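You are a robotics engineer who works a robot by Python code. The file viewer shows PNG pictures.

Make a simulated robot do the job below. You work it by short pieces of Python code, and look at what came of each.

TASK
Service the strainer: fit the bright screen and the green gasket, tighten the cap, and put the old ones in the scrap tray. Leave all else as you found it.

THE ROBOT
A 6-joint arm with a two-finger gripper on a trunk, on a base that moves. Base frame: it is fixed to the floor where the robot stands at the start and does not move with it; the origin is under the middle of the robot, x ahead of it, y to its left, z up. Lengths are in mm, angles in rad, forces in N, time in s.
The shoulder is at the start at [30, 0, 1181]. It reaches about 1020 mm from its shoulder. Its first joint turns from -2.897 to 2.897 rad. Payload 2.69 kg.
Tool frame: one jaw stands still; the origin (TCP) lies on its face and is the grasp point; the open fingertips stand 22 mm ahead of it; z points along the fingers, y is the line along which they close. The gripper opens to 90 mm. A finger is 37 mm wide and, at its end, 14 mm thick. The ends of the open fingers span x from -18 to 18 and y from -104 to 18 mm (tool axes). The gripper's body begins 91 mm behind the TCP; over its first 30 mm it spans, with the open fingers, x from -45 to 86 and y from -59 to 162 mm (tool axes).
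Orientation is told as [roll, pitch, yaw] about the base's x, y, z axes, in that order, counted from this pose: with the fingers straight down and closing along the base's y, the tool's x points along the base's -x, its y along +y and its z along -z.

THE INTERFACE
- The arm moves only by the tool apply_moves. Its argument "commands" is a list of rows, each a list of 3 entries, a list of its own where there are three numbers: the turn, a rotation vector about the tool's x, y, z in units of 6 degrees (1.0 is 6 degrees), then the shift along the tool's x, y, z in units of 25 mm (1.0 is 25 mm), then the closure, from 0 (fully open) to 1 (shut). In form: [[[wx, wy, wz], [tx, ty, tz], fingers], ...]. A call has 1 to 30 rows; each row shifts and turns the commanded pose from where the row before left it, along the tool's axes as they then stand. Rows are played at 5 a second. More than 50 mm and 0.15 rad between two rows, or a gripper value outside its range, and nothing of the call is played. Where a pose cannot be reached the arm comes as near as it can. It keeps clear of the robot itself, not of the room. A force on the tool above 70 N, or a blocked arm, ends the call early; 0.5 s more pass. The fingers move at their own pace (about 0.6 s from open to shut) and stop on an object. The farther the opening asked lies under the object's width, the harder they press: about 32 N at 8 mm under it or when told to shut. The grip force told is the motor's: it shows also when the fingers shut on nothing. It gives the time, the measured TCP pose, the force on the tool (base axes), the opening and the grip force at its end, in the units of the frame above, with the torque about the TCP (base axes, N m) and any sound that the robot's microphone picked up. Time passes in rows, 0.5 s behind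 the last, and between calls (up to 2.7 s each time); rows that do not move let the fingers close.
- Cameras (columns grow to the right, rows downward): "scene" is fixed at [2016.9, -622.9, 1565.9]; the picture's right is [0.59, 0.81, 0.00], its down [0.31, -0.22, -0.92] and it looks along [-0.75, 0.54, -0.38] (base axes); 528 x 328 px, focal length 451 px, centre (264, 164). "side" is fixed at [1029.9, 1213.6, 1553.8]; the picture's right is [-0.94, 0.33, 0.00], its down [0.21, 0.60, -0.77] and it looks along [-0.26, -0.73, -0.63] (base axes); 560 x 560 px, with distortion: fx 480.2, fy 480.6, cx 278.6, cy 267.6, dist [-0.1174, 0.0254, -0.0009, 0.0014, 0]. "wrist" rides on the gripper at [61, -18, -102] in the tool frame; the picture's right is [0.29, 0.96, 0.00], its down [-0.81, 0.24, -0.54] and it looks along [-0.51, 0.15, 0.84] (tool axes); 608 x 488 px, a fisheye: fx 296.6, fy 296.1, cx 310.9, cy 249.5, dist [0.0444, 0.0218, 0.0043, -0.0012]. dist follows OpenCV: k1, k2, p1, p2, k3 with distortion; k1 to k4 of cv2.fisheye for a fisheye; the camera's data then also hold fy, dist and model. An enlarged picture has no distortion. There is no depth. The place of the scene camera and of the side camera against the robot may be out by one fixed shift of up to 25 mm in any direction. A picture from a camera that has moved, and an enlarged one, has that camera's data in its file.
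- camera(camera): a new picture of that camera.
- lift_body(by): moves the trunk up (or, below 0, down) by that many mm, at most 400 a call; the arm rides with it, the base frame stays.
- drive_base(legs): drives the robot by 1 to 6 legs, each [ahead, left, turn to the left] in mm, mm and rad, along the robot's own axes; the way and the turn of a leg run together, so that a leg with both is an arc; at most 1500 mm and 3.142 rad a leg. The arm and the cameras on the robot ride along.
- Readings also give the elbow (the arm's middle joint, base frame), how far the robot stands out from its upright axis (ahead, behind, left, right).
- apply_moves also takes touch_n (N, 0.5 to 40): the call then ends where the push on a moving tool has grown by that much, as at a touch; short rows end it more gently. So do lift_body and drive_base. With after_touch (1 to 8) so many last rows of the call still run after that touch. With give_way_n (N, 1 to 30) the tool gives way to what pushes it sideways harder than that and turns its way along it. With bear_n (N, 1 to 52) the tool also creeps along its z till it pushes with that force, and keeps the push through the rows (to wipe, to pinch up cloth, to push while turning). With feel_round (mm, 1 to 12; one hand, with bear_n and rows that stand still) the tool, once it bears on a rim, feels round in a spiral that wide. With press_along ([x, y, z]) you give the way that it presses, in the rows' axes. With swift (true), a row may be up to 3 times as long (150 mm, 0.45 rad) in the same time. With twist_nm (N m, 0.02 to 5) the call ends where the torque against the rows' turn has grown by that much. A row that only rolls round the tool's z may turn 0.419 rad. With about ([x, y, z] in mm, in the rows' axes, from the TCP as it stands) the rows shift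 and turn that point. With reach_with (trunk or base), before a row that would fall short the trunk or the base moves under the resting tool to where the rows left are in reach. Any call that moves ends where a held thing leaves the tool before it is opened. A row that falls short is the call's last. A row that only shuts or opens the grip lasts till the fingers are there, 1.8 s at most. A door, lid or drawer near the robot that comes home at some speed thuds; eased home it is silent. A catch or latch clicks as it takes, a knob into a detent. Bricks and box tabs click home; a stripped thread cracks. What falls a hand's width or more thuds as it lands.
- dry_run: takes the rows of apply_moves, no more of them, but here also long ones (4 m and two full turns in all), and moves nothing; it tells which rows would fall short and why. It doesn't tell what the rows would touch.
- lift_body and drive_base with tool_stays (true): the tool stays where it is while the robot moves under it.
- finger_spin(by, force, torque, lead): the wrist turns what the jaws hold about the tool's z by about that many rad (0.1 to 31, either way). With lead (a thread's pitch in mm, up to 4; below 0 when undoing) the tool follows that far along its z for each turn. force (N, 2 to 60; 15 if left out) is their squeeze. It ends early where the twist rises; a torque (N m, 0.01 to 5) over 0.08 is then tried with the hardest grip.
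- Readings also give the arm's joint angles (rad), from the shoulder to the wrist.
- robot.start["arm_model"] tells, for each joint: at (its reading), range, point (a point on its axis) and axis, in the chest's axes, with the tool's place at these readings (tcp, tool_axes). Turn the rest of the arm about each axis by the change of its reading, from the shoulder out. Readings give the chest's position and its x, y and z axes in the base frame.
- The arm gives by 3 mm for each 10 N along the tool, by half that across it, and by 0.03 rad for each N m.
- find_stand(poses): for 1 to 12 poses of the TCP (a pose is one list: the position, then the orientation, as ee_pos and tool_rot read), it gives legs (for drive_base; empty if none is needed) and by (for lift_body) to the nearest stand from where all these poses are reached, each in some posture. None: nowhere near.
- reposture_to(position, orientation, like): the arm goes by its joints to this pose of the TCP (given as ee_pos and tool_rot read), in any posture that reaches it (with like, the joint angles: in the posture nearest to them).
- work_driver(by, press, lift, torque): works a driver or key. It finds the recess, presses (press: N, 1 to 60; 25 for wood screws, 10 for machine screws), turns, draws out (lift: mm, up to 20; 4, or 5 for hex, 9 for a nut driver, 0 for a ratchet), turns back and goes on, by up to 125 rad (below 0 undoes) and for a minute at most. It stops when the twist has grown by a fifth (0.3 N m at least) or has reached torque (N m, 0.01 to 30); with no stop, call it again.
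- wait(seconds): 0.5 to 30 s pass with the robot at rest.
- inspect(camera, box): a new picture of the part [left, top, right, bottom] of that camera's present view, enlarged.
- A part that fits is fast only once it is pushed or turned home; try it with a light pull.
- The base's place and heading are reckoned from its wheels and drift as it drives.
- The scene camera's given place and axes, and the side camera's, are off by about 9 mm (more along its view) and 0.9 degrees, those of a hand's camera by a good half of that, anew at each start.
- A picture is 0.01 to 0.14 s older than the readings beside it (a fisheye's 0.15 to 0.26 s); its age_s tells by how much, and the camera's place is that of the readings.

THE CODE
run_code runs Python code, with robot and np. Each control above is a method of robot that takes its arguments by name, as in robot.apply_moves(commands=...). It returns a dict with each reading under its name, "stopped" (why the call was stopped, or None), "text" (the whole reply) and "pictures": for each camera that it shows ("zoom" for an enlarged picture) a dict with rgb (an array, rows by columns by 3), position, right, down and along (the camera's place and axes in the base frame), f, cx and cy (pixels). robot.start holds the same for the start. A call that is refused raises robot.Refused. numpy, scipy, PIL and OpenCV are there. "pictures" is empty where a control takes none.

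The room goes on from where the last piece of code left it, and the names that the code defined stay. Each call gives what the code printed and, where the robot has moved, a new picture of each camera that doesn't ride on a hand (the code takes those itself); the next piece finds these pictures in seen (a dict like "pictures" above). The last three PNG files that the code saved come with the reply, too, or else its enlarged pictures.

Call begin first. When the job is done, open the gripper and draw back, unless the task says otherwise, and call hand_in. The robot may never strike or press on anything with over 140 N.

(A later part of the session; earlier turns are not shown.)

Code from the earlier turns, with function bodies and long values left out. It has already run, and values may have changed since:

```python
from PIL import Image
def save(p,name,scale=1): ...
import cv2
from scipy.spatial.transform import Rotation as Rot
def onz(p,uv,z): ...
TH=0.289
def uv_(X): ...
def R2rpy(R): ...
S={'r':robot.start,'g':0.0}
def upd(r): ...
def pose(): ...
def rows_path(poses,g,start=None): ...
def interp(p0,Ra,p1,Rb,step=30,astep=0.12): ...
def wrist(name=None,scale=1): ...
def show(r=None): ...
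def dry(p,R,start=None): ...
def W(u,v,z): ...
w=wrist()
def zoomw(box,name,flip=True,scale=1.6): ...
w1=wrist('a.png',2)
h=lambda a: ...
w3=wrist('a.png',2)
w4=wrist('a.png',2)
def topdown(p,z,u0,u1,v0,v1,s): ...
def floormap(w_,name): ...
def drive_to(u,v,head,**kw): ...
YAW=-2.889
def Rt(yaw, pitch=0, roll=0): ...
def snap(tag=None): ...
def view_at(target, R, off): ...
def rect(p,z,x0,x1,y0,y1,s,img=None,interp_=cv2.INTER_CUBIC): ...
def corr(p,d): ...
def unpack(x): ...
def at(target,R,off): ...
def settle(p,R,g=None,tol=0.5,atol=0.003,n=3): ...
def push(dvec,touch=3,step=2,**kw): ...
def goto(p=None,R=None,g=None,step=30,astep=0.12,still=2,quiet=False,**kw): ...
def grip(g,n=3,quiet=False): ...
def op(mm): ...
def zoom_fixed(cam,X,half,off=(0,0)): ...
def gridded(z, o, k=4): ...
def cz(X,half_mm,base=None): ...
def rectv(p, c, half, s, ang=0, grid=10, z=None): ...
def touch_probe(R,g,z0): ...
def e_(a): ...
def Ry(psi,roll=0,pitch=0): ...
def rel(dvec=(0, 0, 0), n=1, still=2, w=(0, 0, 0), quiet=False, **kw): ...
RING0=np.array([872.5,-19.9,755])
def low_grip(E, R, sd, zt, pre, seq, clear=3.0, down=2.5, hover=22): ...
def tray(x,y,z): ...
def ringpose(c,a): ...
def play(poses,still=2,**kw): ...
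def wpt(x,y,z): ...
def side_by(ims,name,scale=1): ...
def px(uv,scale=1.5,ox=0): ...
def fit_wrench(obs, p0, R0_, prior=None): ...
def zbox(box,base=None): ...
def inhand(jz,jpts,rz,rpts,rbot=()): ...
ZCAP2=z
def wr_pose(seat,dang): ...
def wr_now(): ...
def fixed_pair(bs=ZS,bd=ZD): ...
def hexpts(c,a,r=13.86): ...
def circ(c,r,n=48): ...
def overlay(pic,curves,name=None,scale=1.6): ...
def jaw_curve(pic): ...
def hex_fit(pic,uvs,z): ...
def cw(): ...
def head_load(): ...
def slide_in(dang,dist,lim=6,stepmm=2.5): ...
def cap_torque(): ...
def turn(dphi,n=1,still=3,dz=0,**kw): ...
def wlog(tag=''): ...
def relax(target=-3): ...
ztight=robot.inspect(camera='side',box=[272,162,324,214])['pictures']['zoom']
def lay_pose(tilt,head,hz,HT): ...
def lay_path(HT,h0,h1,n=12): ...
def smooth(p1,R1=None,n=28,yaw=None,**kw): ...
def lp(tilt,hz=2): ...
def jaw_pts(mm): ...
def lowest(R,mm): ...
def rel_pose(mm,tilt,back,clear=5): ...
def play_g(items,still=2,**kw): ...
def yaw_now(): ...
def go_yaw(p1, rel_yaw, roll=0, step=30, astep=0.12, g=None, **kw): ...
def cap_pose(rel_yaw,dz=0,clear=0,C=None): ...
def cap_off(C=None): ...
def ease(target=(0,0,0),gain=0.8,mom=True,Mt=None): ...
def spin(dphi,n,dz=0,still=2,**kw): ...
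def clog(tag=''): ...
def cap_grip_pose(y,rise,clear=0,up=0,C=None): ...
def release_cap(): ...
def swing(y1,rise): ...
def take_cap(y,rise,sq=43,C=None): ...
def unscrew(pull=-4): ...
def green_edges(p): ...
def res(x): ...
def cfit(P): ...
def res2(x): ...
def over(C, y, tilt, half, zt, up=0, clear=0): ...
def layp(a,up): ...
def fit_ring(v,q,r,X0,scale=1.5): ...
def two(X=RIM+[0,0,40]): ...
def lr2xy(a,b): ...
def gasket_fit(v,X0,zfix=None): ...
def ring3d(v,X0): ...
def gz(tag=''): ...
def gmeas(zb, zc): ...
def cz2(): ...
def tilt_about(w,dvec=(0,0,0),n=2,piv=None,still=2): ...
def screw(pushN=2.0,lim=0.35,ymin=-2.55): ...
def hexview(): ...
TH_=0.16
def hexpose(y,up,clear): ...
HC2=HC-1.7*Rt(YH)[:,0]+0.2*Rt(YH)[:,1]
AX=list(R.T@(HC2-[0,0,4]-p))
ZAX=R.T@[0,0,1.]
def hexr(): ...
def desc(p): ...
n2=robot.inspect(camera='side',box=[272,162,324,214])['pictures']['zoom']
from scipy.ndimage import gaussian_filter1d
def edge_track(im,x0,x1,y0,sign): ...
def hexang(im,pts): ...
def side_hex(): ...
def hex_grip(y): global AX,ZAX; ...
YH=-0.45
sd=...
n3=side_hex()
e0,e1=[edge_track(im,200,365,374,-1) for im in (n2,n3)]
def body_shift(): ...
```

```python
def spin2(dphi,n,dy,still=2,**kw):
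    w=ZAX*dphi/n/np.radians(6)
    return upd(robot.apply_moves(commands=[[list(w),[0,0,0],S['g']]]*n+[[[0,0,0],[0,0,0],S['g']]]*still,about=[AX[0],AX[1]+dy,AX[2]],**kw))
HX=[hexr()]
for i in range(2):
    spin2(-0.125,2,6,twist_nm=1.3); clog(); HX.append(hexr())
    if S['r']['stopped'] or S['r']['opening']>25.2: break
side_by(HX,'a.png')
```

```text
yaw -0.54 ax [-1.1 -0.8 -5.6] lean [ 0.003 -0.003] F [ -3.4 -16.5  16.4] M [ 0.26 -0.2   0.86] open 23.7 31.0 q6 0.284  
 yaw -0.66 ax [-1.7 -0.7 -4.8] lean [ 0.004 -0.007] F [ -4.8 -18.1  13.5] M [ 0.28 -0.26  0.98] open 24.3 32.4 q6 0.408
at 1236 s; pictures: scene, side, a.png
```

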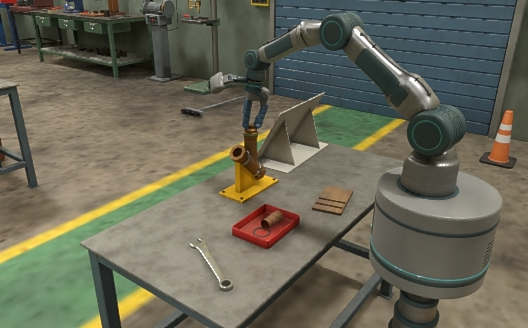

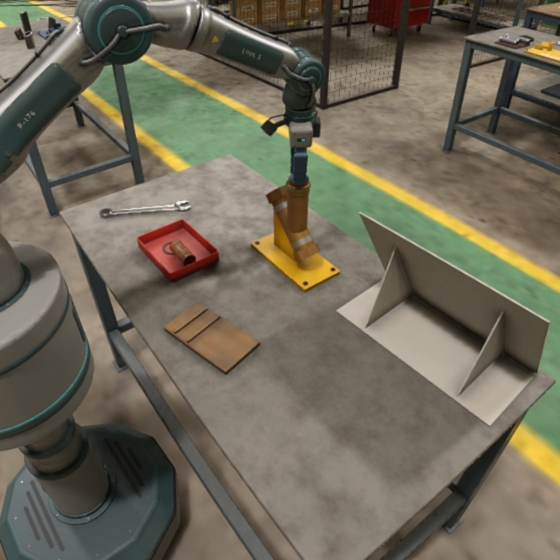

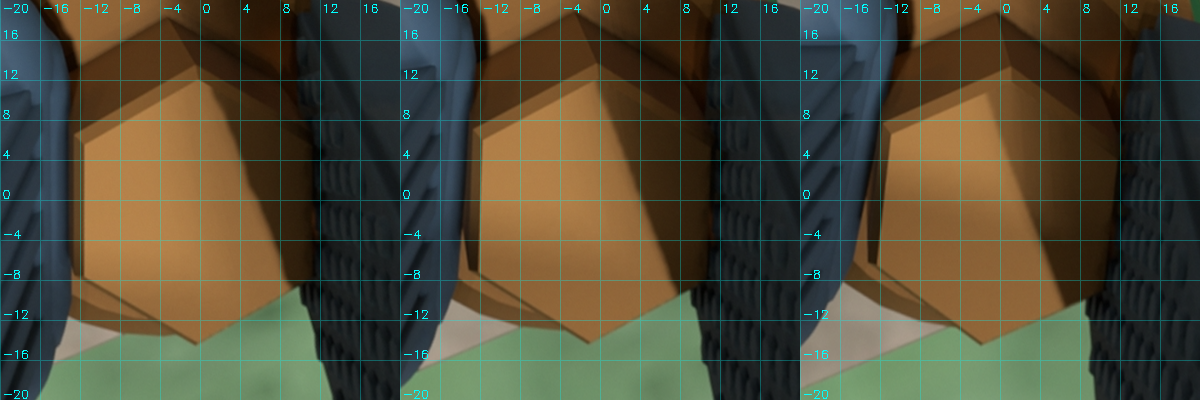

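```python
HX=[HX[-1]]
for i in range(2):
    spin2(-0.1,1,6,twist_nm=0.5); clog(); HX.append(hexr())
    if S['r']['stopped'] or S['r']['opening']>25.2: break
side_by(HX,'a.png')
```

```text
yaw -0.77 ax [-1.  -2.  -4.8] lean [ 0.008 -0.014] F [ -7.3 -18.2  13.6] M [ 0.42 -0.06  0.89] open 25.7 31.6 q6 0.531
at 1237 s; pictures: scene, side, a.png
```

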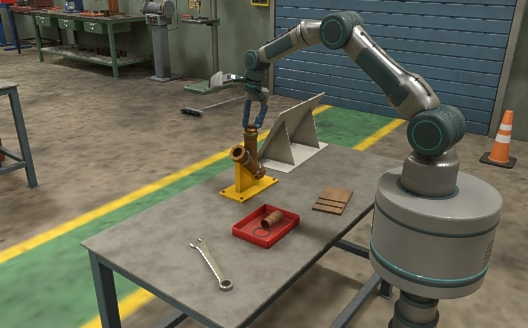

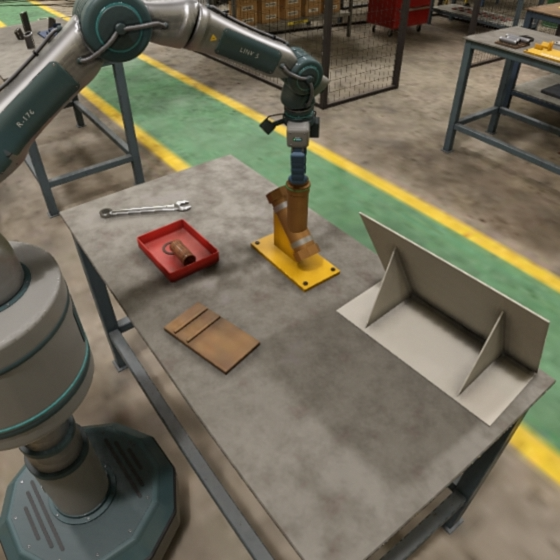

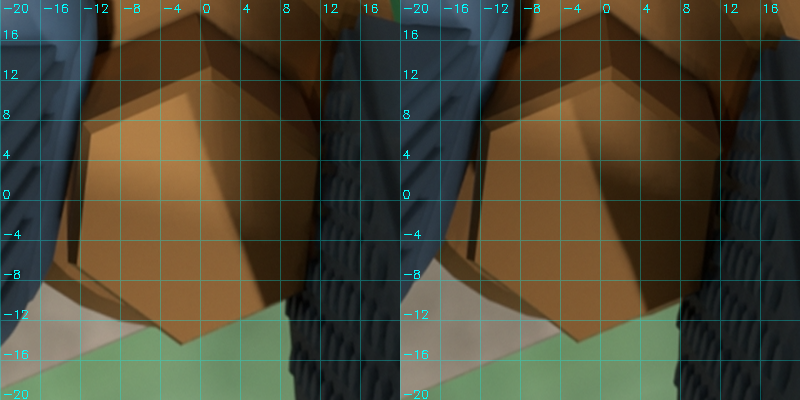

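```python
spin2(0.23,4,6); clog('back')
sd=Rt(yaw_now())[:,1]; xd=Rt(yaw_now())[:,0]
for i in range(8):
    rel(-1.0*sd+[0,0,-0.4],2,quiet=True); F=np.array(S['r']['mean force'])
    if F@sd>29: break
clog('load'); print(F@sd,F@xd,body_shift())
HX=[hexr()]
for i in range(3):
    spin2(-0.12,2,10,twist_nm=1.6 if i==0 else 0.8); m=clog(); HX.append(hexr())
    if S['r']['stopped'] or S['r']['opening']>25.0 or m>1.35: break
side_by(HX,'a.png',0.85)
```

```text
back yaw -0.58 ax [-3.1 -0.4 -4.8] lean [0.01  0.006] F [ -7.4 -17.2  14.4] M [ 0.01 -0.16 -0.29] open 23.7 29.5 q6 0.316  
load yaw -0.57 ax [-3.  -0.4 -4.8] lean [0.013 0.004] F [-11.4 -27.1  18.4] M [ 0.22 -0.03 -0.18] open 23.7 29.0 q6 0.302  
29.355388513732617 -2.1712819272989505 [ 0. -0.]
 yaw -0.65 ax [-2.4 -0.6 -4.8] lean [0.01  0.001] F [-13.7 -28.   18.1] M [ 0.46 -0.26  0.9 ] open 24.0 31.0 q6 0.391  
 yaw -0.77 ax [-2.2 -1.7 -5.7] lean [ 0.011 -0.003] F [-15.6 -28.6  16.2] M [ 0.61 -0.22  0.83] open 25.2 31.9 q6 0.52
at 1245 s; pictures: scene, side, a.png
```

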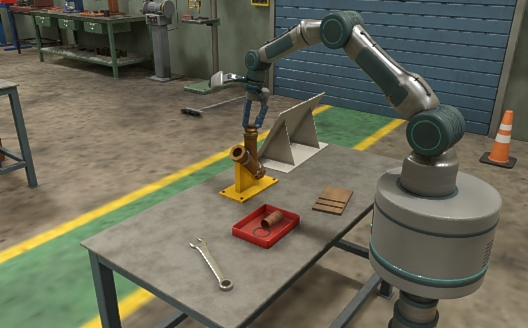

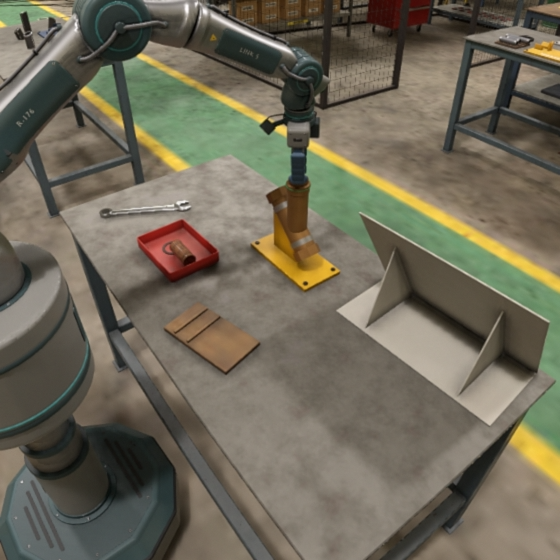

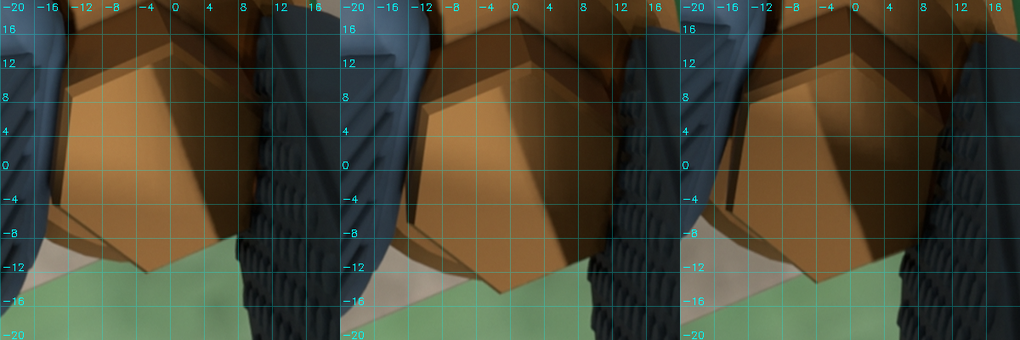

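```python
def stroke(back,tang,turn,dy=10):
    spin2(back,4,dy); clog('back')
    y=yaw_now(); sd=Rt(y)[:,1]; xd=Rt(y)[:,0]; H=[hexr()]
    R=pose()[1]
    w=ZAX*(-turn)/3/np.radians(6); t=R.T@(-tang*xd)/3/25
    upd(robot.apply_moves(commands=[[list(w),list(t),S['g']]]*3+[[[0,0,0],[0,0,0],S['g']]]*2,about=[AX[0],AX[1]+dy,AX[2]],twist_nm=1.8))
    clog('turned'); F=np.array(S['r']['mean force']); y=yaw_now(); print('side',F@Rt(y)[:,1],'tang',F@Rt(y)[:,0]); H.append(hexr()); return H
HX=stroke(0.17,4.5,0.2)
side_by(HX,'a.png',1.3)
```

```text
back yaw -0.63 ax [-3.5 -0.4 -5.6] lean [0.014 0.005] F [-14.1 -26.4  16.3] M [ 0.11  0.03 -0.1 ] open 23.4 30.0 q6 0.368  
turned yaw -0.81 ax [-2.8 -0.4 -5.2] lean [ 0.006 -0.001] F [ -5.  -31.2  17.4] M [ 0.37 -0.04  0.74] open 25.4 32.5 q6 0.557  
side 29.15249377810721 tang 12.08127089827144
at 1248 s; pictures: scene, side, a.png
```

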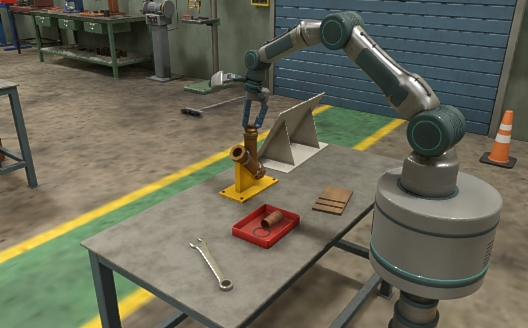

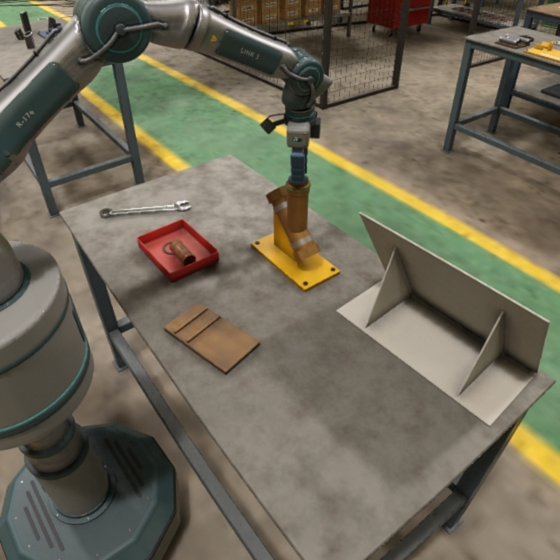

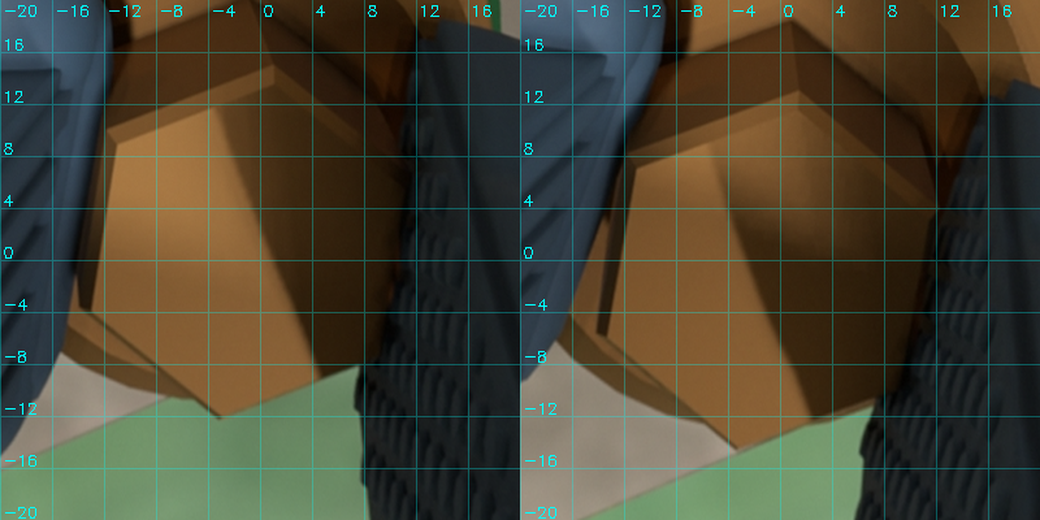

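```python
spin2(0.12,3,10)
for i in range(8):
    F=np.array(S['r']['mean force'])
    if np.linalg.norm(F)<5: break
    rel(np.clip(F*0.22,-4,4),2,quiet=True)
clog('unloaded')
grip(op(28),2,quiet=True); grip(op(36),2,quiet=True); rel(3*Rt(yaw_now())[:,1]+[0,0,2],2,quiet=True); rel([0,0,70],4)
n4=side_hex(); side_by([ZCAP2,n4],'b.png',1.2)
for nm,y0,sg,x0,x1 in [('dome top edge',235,-1,215,300),('dome foot',273,1,200,365),('flange edge',294,-1,200,365),('collar foot',374,-1,200,365)]:
    e0,e1=[edge_track(im,x0,x1,y0,sg) for im in (ZCAP2,n4)]; print(nm,'now-found px %.3f'%np.mean(e1-e0))
Image.fromarray(np.vstack([np.hstack([w['rgb'],w1['rgb']]),np.hstack([w3['rgb'],w4['rgb']])])).save('a.png') if isinstance(w,dict) else None
```

```text
unloaded yaw -0.71 ax [-3.8  0.3 -5.2] lean [ 0.009 -0.001] F [ 1.3 -2.2  4.2] M [-0.04  0.17  0.33] open 24.5 32.7 q6 0.461  
t 1257.4 pos [699.3, 336.2, 1089.1] rot [0.168, -0.006, 2.678] F [-0.5, 0.4, 0.7] M [-0.01, 0.01, 0.01] open 36.2 ff 0.2 q [0.162, 0.803, 0.0, 1.087, 0.152, 1.157, 0.501]  ['mean force: [-0.35, 0.04, -0.04]']
dome top edge now-found px -0.184
dome foot now-found px -0.164
flange edge now-found px -0.186
collar foot now-found px 0.012
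at 1257 s; pictures: scene, side, b.png, a.png
```

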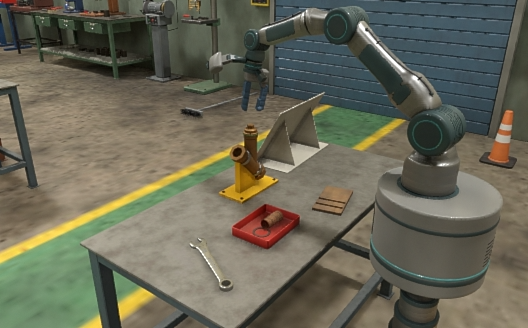

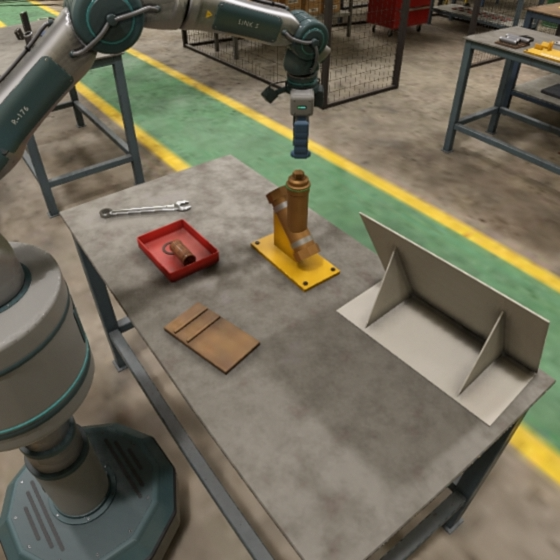

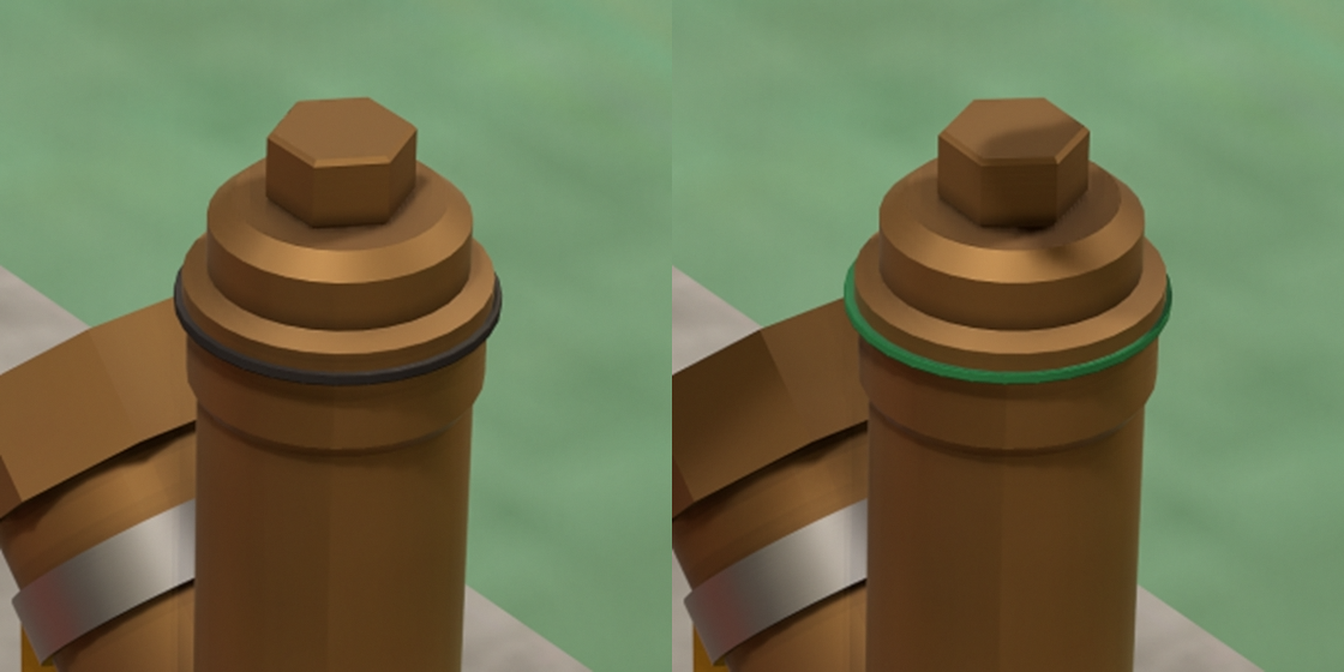

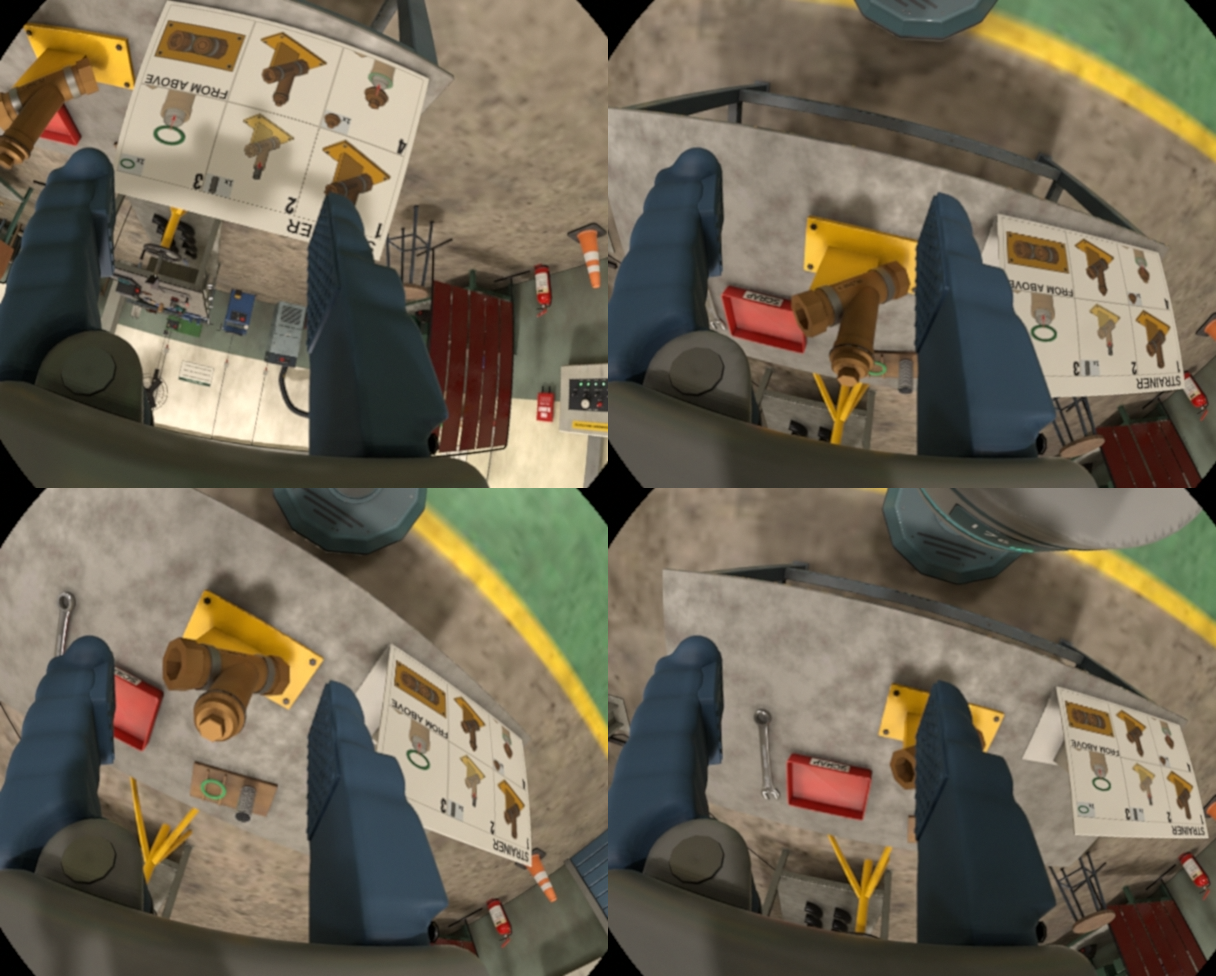

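```python
p,R=pose()
go_yaw(W(990,-150,1090),0.3,0,g=op(47))
go_yaw(W(990,-380,930),1.2,0); Wv1=cw()
go_yaw(W(1060,-420,900),2.4,0); Wv2=cw()
side_by([Wv1,Wv2],'a.png',1.1)
Image.fromarray(rectv(Wv2,W(990,-380,748),(220,190),0.4,TH,grid=20)).save('b.png')
```

```text
t 1261.1 pos [993.8, 136.1, 1088.0] rot [0.001, 0.003, -2.585] F [0.5, -1.0, -0.6] M [0.03, 0.03, 0.0] open 47.1 ff 0.0 q [-0.367, 0.367, 0.0, 1.84, 0.002, 0.935, 0.061]  ['mean force: [0.25, 0.12, -0.13]']
t 1263.7 pos [1055.2, -80.7, 934.1] rot [0.001, -0.002, -1.69] F [-0.1, 0.5, 0.0] M [-0.01, -0.01, 0.02] open 47.1 ff 0.1 q [-0.714, 0.812, 0.0, 1.52, 0.003, 0.806, -0.485]  ['mean force: [0.58, -0.41, -0.38]']
t 1266.3 pos [1133.5, -101.7, 898.8] rot [0.008, 0.004, -0.495] F [0.1, 0.4, -0.1] M [0.03, 0.0, 0.01] open 47.1 ff 0.0 q [-0.845, 0.827, 0.0, 1.607, -0.007, 0.709, -1.545]  ['mean force: [-0.54, 0.14, -0.41]']
at 1266 s; pictures: scene, side, a.png, b.png
```

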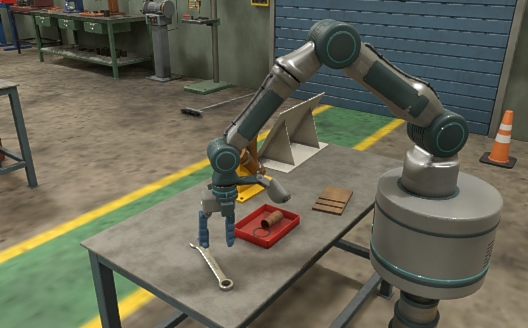

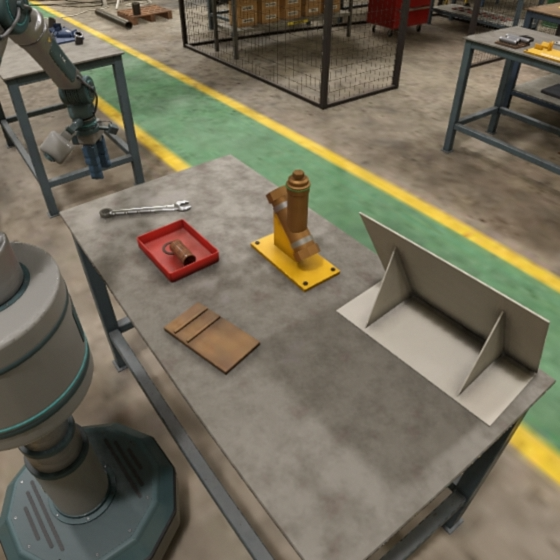

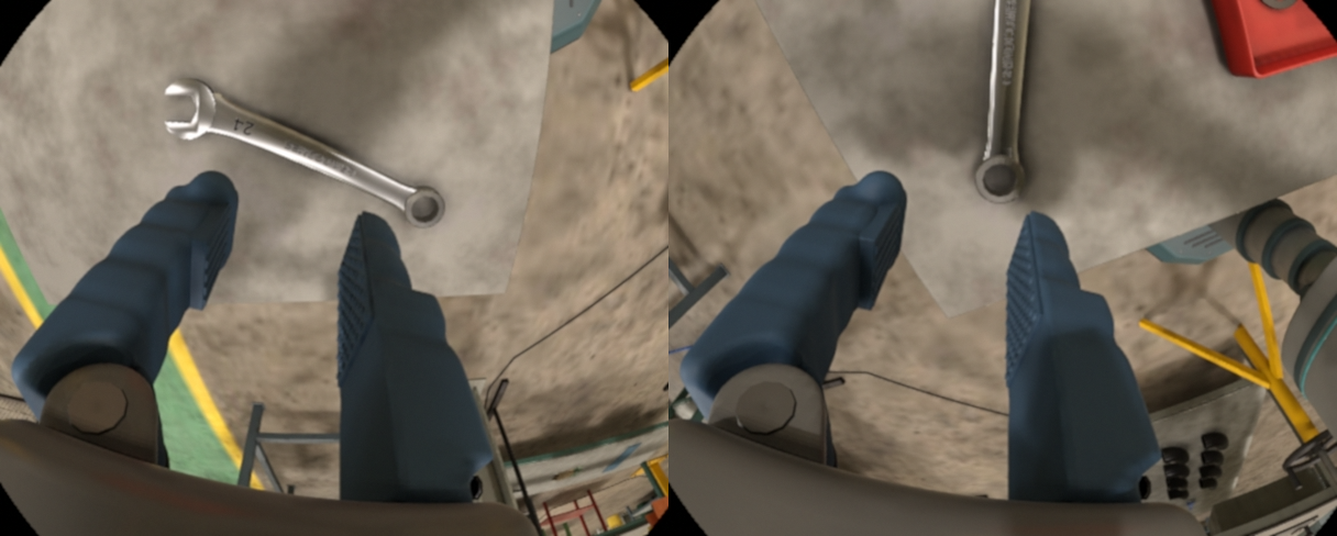

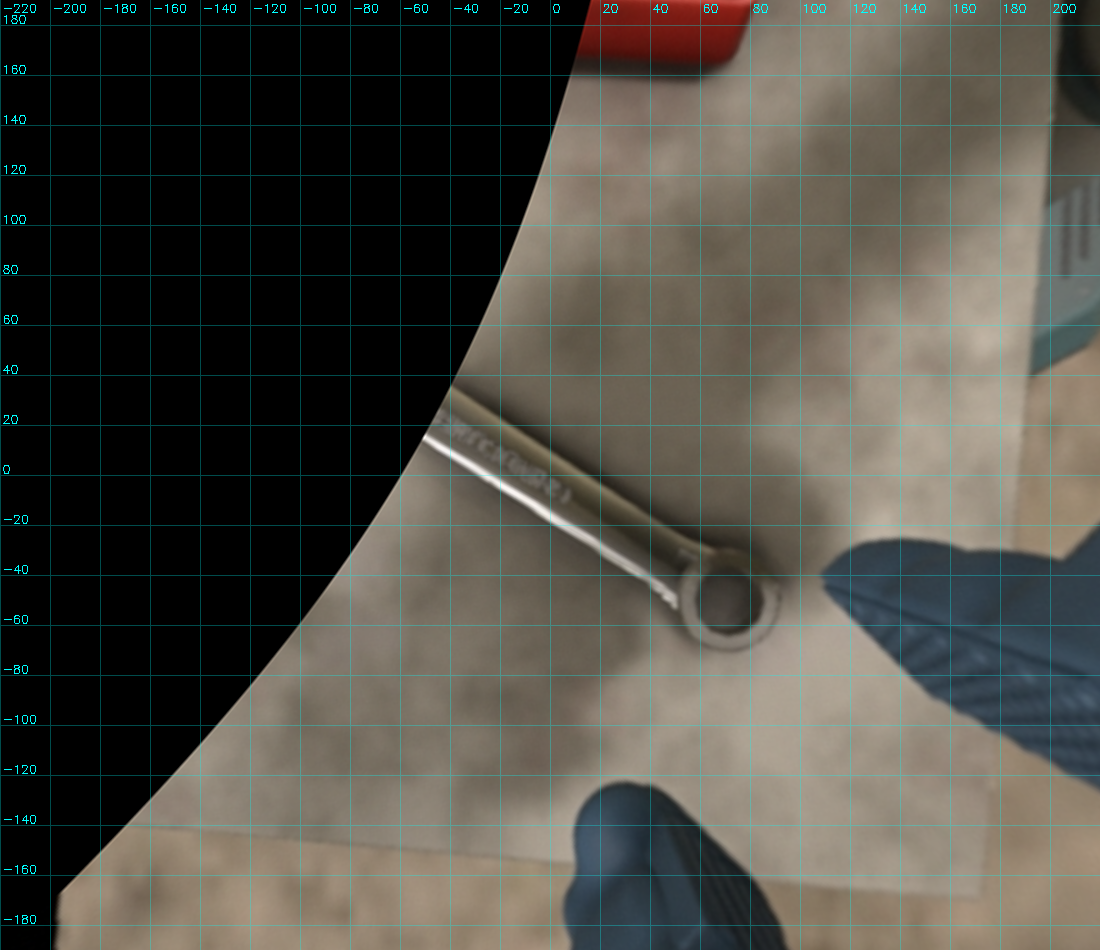

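```python
RC=onz(Wv2,np.array([999/1.1-608,179/1.1]),754); print(RC,uv_(RC),uv_(onz(Wv1,np.array([424,206])/1.1,754)))
HD=onz(Wv1,np.array([180,107])/1.1,750); print(uv_(HD),np.linalg.norm(HD-RC)); print('RING0',RING0,uv_(np.r_[RING0[:2],754]))
ha=np.arctan2(*(onz(Wv1,np.array([215,113])/1.1,750)-onz(Wv1,np.array([424,206])/1.1,754))[1::-1]); print('ring->head',ha)
YW=ha-np.pi-YAW; YW=(YW+np.pi)%(2*np.pi)-np.pi; print('yaw',YW)
sd=Rt(YW)[:,1]; R_lev=Rt(YW,0,-0.095)
E=RC+19.6*sd; p1=at(E+3*sd+[0,0,45],R_lev,(0,0,8.3)); go_yaw(p1,YW,-0.095,g=op(47)); settle(p1,R_lev)
v=cz(RC+20*e_(ha),55); Image.fromarray(rectv(v,RC,(50,50),0.125,ha-np.pi/2,grid=5)).save('a.png')
# the path: head moves straight, the wrench swings clockwise
LW=243; H0_=RC+LW*e_(ha); H1_=np.r_[RING0[:2],754]+LW*e_(0.25)
def wpath(t,up=12):
    a=ha+(0.25-ha)*t; H=H0_+(H1_-H0_)*t; return H-LW*e_(a)+[0,0,up],a
RC_T=R_lev.T@(RC-at(E,R_lev,(0,0,8.3)))
for t in np.linspace(0,1,6): print(uv_(wpath(t)[0]),uv_(wpath(t)[0]+LW*e_(wpath(t)[1])))
print(robot.dry_run(commands=rows_path([pose()]+[ringpose(*wpath(t)) for t in np.linspace(0,1,25)],S['g']))['text'][:600])
```

```text
[1137.33  -109.862  754.   ] [1059. -429.  754.] [1059. -428.  754.]
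[ 851. -303.  750.] 243.44921184014174
RING0 [872.5 -19.9 755. ] [ 831. -268.  754.]
ring->head 2.8660167186671006
yaw 2.6134240650773073
t 1267.6 pos [1144.8, -89.8, 805.1] rot [0.091, 0.002, -0.266] F [0.5, 0.7, -0.7] M [-0.03, 0.03, 0.02] open 47.1 ff 0.0 q [-0.859, 1.009, 0.0, 1.552, -0.03, 0.667, -1.737]  ['mean force: [-0.23, 0.01, -0.57]']
[1059. -429.  766.] [ 854. -299.  766.]
[1010. -510.  766.] [ 898. -295.  766.]
[ 932. -533.  766.] [ 942. -291.  766.]
[ 856. -492.  766.] [ 986. -286.  766.]
[ 814. -395.  766.] [1029. -282.  766.]
[ 831. -268.  766.] [1073. -277.  766.]
would fall short: row 12, 13, 14, 15, 16, 17, 18, 19, 20, 21, 22, 23, 24, 25, 26 (row 12: the arm is stretched; short by 16.0 mm and 0.087 rad; another posture of the arm reaches the last pose; with reach_with the robot looks for a place from which the rows are in reach)
at 1269 s; pictures: scene, side, a.png
```

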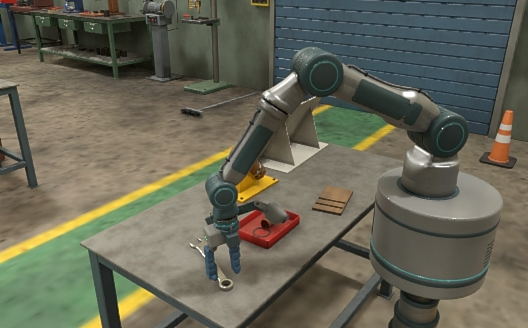

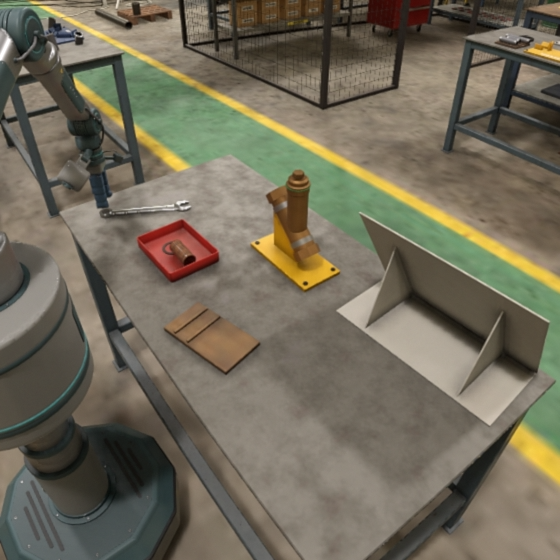

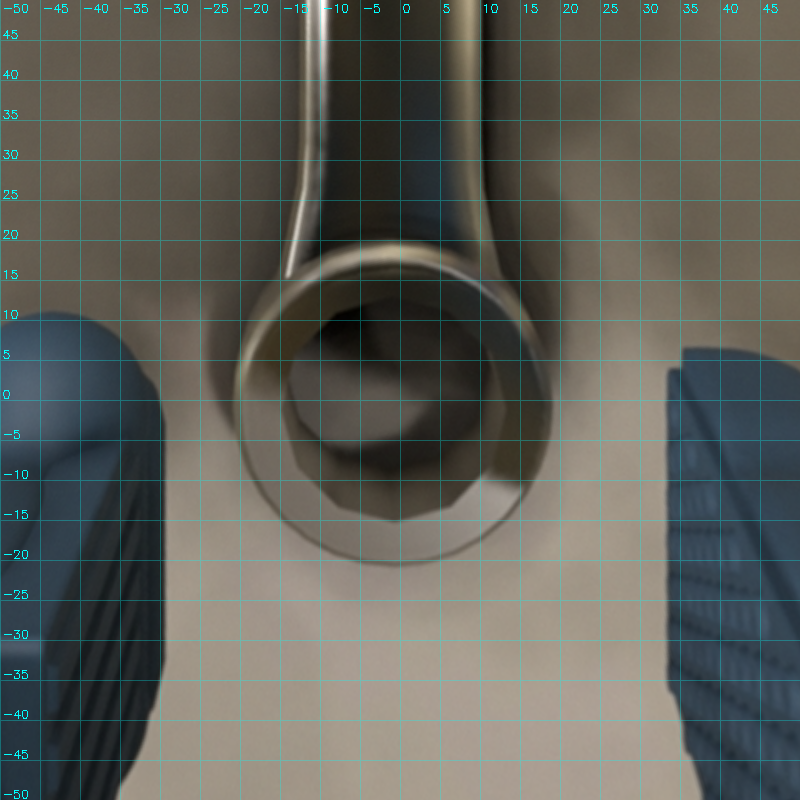

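```python
RC=RC-0.8*e_(ha-np.pi/2)-0.8*e_(ha); E=RC+19.6*sd
def wpath(t,up=12):
    a=ha+(0.25-ha)*t; s=np.sin(min(1,t/0.65)*np.pi/2); H=H0_+(H1_-H0_)*s; return H-LW*e_(a)+[0,0,up],a
for t in np.linspace(0,1,8): print(uv_(wpath(t)[0]),uv_(wpath(t)[0]+LW*e_(wpath(t)[1])))
txt=robot.dry_run(commands=rows_path([pose()]+[ringpose(*wpath(t)) for t in np.linspace(0,1,25)],S['g']))['text']; print(txt[:400])
if 'every row' in txt:
    ok=low_grip(E,R_lev,sd,8.3,47,(42,38.5,35)); 
    if ok: grip(op(31))
    v=cz(RC+20*e_(ha),55); save(v,'a.png',1.3); save(zoom_fixed('scene',RC,28),'b.png',2)
```

```text
[1059. -429.  766.] [ 854. -299.  766.]
[1072. -488.  766.] [ 928. -292.  766.]
[1056. -520.  766.] [ 994. -285.  766.]
[1015. -522.  766.] [1043. -280.  766.]
[ 955. -492.  766.] [1070. -278.  766.]
[ 889. -435.  766.] [1073. -277.  766.]
[ 844. -357.  766.] [1073. -277.  766.]
[ 831. -268.  766.] [1073. -277.  766.]
every row is in reach
t 1277.6 pos [1141.8, -90.1, 763.4] rot [0.1, -0.003, -0.275] F [-0.3, 0.3, 1.2] M [-0.03, 0.03, -0.02] open 47.1 ff 0.0 q [-0.853, 1.1, 0.0, 1.497, -0.028, 0.641, -1.737] STOP: stopped in row 26: the force on the tool changed by as much as was asked; the commanded pose now lies on the row's line, as far along as the tool got ["stopped in row 26: the force on the tool changed by as much as was asked; the commanded pose now lies on the row's line, as far along as the tool got"]
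tip z 741.4055704238674 face off 2.148882022261375 height of grip point 1.039828841731719
t 1280.0 pos [1141.1, -91.1, 763.0] rot [0.094, -0.002, -0.273] F [3.4, 1.9, 5.1] M [-0.27, 0.03, 0.06] open 46.5 ff 0.0 q [-0.852, 1.101, 0.0, 1.494, -0.024, 0.635, -1.742]  ['mean force: [3.39, 1.74, 6.78]']
t 1281.0 pos [1140.9, -91.0, 763.2] rot [0.093, -0.002, -0.277] F [2.4, 1.2, 5.0] M [-0.18, 0.04, 0.06] open 41.3 ff 0.1 q [-0.852, 1.101, 0.0, 1.497, -0.026, 0.63, -1.738]  ['mean force: [3.08, 1.66, 5.54]']
t 1281.8 pos [1141.4, -91.7, 762.7] rot [0.093, 0.0, -0.283] F [2.3, -0.4, 4.2] M [-0.21, 0.01, 0.03] open 38.0 ff 0.1 q [-0.853, 1.103, 0.0, 1.494, -0.031, 0.634, -1.726]  ['mean force: [1.73, 0.89, 5.02]']
t 1282.6 pos [1141.0, -91.9, 762.5] rot [0.091, 0.001, -0.282] F [2.1, -0.9, 3.2] M [-0.03, 0.03, 0.03] open 35.7 ff 1.4 q [-0.853, 1.103, 0.0, 1.494, -0.028, 0.632, -1.73]  ['mean force: [2.09, -0.41, 3.93]']
t 1283.6 pos [1140.9, -92.0, 762.5] rot [0.097, -0.002, -0.276] F [1.1, -1.8, 4.1] M [-0.05, 0.02, 0.11] open 35.4 ff 14.7 q [-0.852, 1.103, 0.0, 1.492, -0.028, 0.637, -1.737]  ['mean force: [0.97, -1.0, 3.39]']
at 1284 s; pictures: scene, side, a.png, b.png
```

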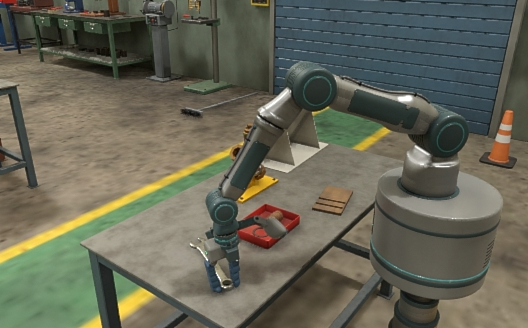

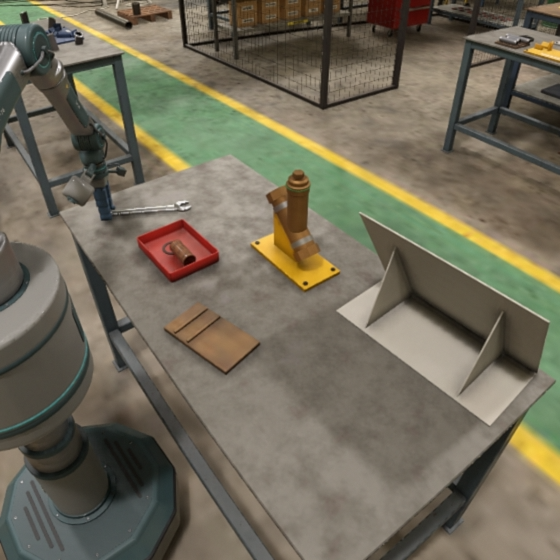

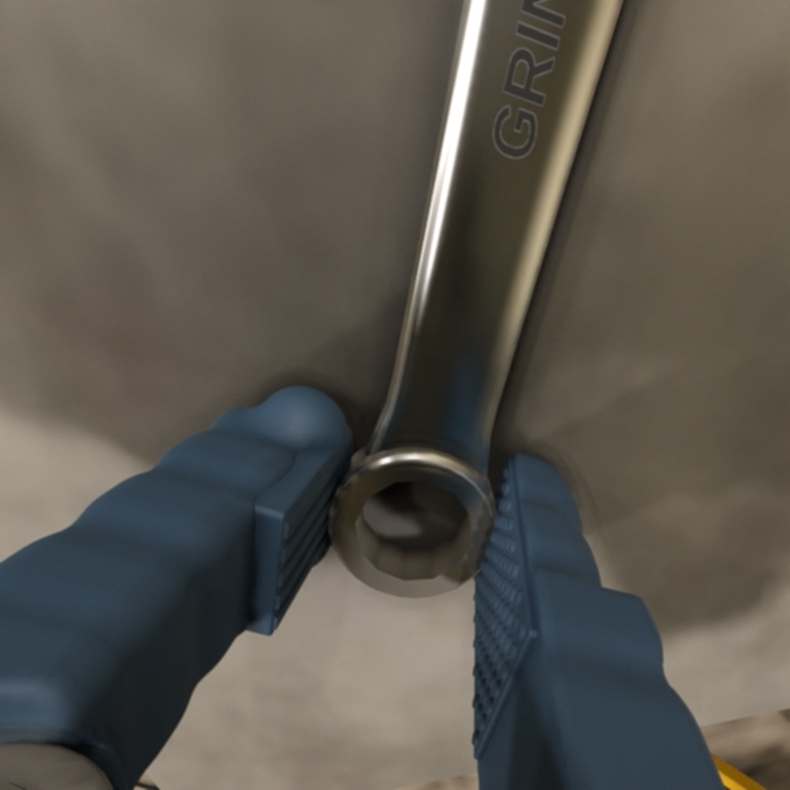

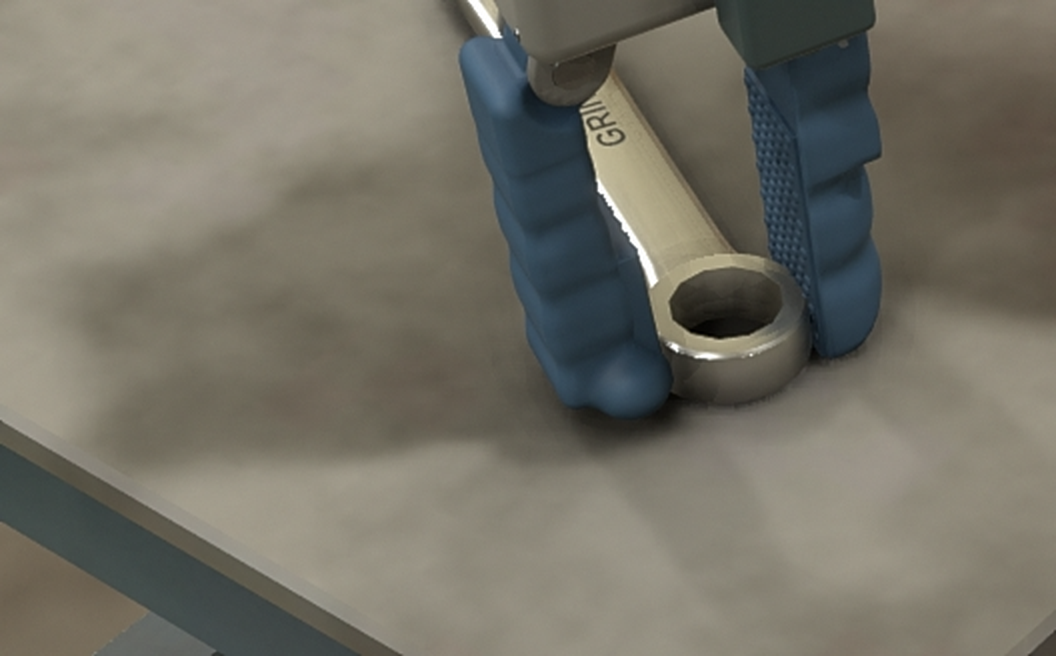

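```python
p,R=pose(); RC_T=R_lev.T@(RC-p); print(RC_T)
def ringpose2(c,a):
    beta=np.arcsin(np.clip((c[2]-754)/262,0,1))
    R=Rot.from_rotvec(e_(a+np.pi/2)*beta).as_matrix()@Rot.from_rotvec([0,0,a-ha]).as_matrix()@R_lev
    return c-R@RC_T,R
rel([0,0,1.5],1,quiet=True)
play([ringpose2(*wpath(0,u)) for u in (2,4,6,8,10)])
def wsee(t):
    c,a=wpath(t,10); b=cw()
    overlay(b,[(np.array([c+d*e_(a)-[0,0,d/262*10+4] for d in np.linspace(0,243,12)]),False,(0,255,0))],'a.png',1.4)
play([ringpose2(*wpath(t,10)) for t in np.linspace(0,0.3,21)[1:]]); wsee(0.3)
```

```text
[ -2.225 -19.681   6.663]
t 1285.8 pos [1139.9, -90.7, 769.9] rot [0.099, -0.033, -0.282] F [-0.6, 0.2, -1.6] M [0.01, -0.02, 0.07] open 34.4 ff 13.5 q [-0.84, 1.086, 0.0, 1.501, 0.019, 0.653, -1.787]  ['mean force: [-0.59, -0.04, -1.32]']
t 1290.5 pos [1173.1, -189.4, 773.8] rot [0.097, -0.041, -1.057] F [-1.4, 0.2, -1.3] M [0.06, 0.05, 0.09] open 34.4 ff 13.9 q [-0.923, 1.196, 0.0, 1.211, 0.129, 0.785, -1.004]  ['mean force: [0.02, -0.09, -1.52]']
at 1291 s; pictures: scene, side, a.png
```

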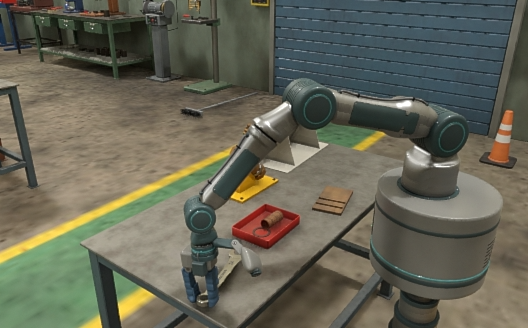

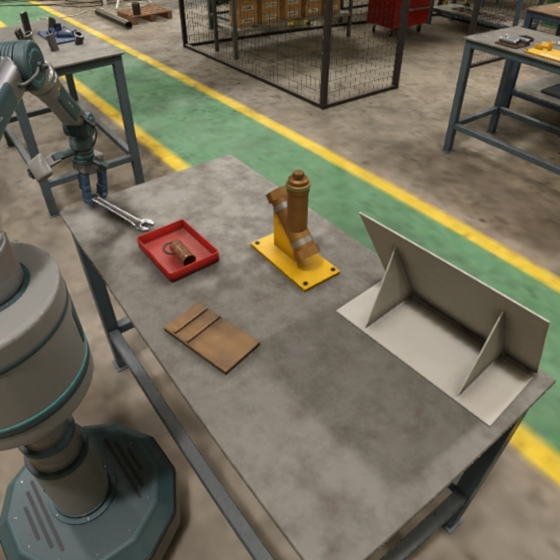

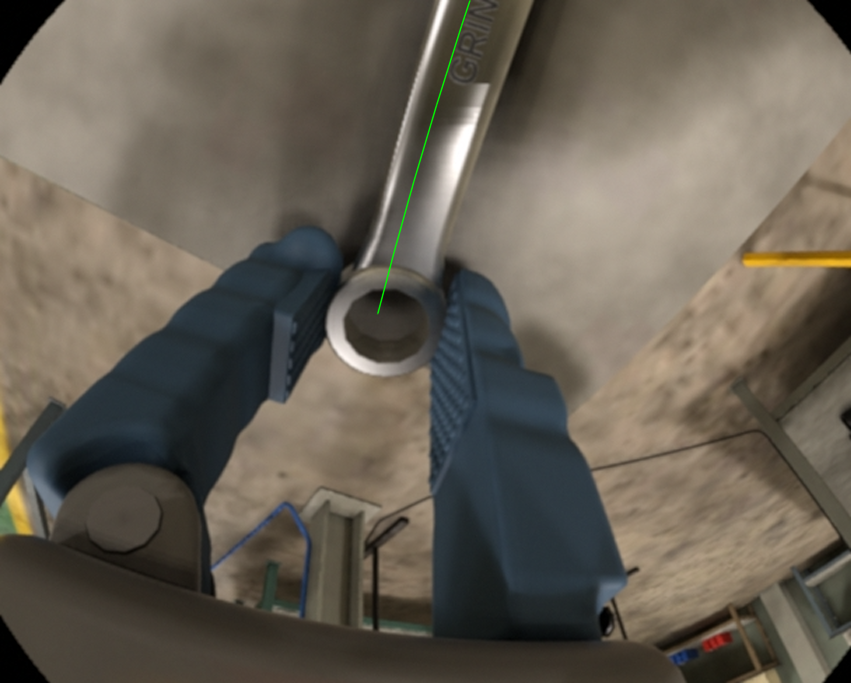

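```python
play([ringpose2(*wpath(t,10)) for t in np.linspace(0.3,0.65,21)[1:]]); wsee(0.65)
```

```text
t 1295.1 pos [1033.6, -185.9, 773.2] rot [0.095, -0.038, -1.975] F [-0.3, 1.1, -0.7] M [0.15, 0.01, 0.04] open 34.3 ff 13.1 q [-0.74, 1.302, 0.0, 0.965, 0.131, 0.853, -0.26]  ['mean force: [-0.41, 0.15, -1.13]']
at 1295 s; pictures: scene, side, a.png
```

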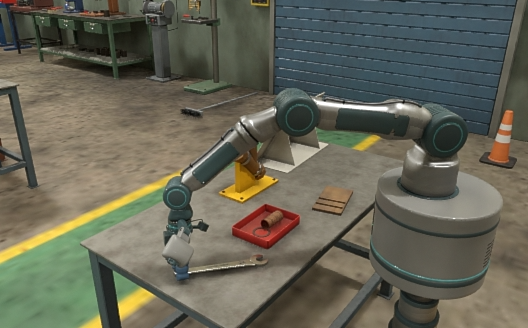

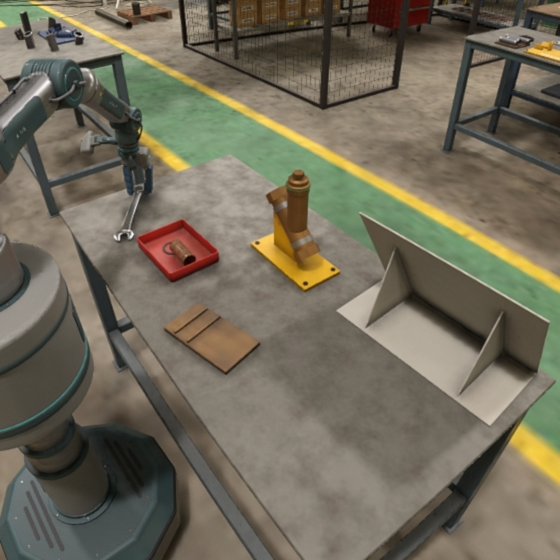

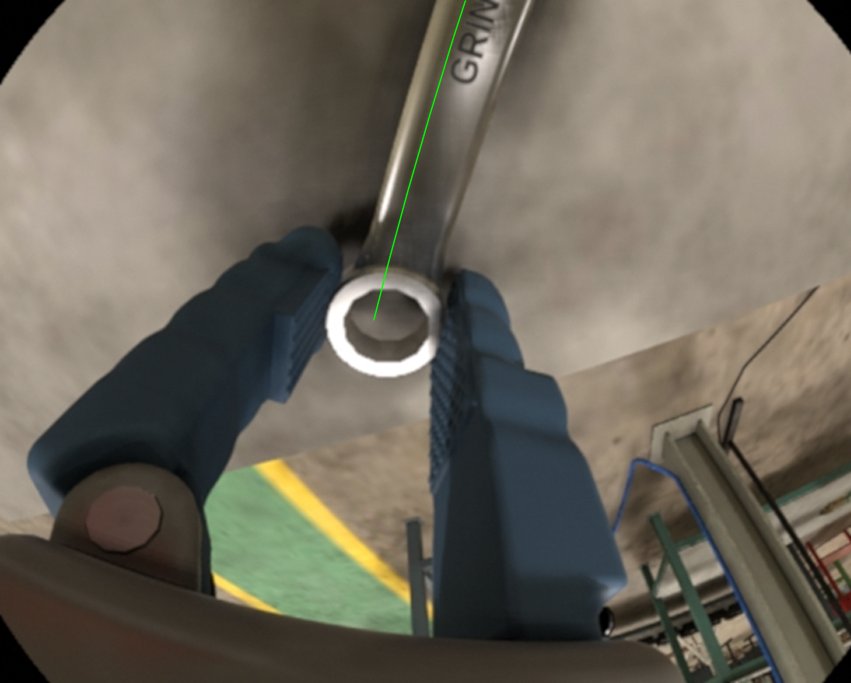

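```python
play([ringpose2(*wpath(t,10)) for t in np.linspace(0.65,1,21)[1:]])
play([ringpose2(*wpath(1,u)) for u in (8,6,4)])
sc=robot.camera(camera='scene')['pictures']['scene']; sd_=robot.camera(camera='side')['pictures']['side']
s0=robot.start['pictures']
print(s0.keys())
side_by([s0['scene']['rgb'][170:310,150:330],sc['rgb'][170:310,150:330]],'a.png',3.6)
side_by([s0['side']['rgb'][170:300,90:250],sd_['rgb'][170:300,90:250]],'b.png',4)
```

```text
t 1299.5 pos [878.6, -39.7, 771.3] rot [0.096, -0.035, -2.894] F [0.9, -0.2, -0.4] M [0.02, -0.06, -0.08] open 34.3 ff 12.0 q [-0.45, 1.236, 0.0, 1.126, 0.108, 0.705, 0.37]  ['mean force: [0.17, 0.03, -1.38]']
t 1300.9 pos [879.2, -35.7, 764.3] rot [0.098, -0.021, -2.893] F [0.3, 1.2, -1.6] M [0.04, -0.01, 0.03] open 34.3 ff 12.2 q [-0.447, 1.25, 0.0, 1.114, 0.119, 0.716, 0.36]  ['mean force: [-0.09, 0.39, -0.78]']
dict_keys(['scene', 'wrist', 'side'])
at 1301 s; pictures: scene, side, a.png, b.png
```

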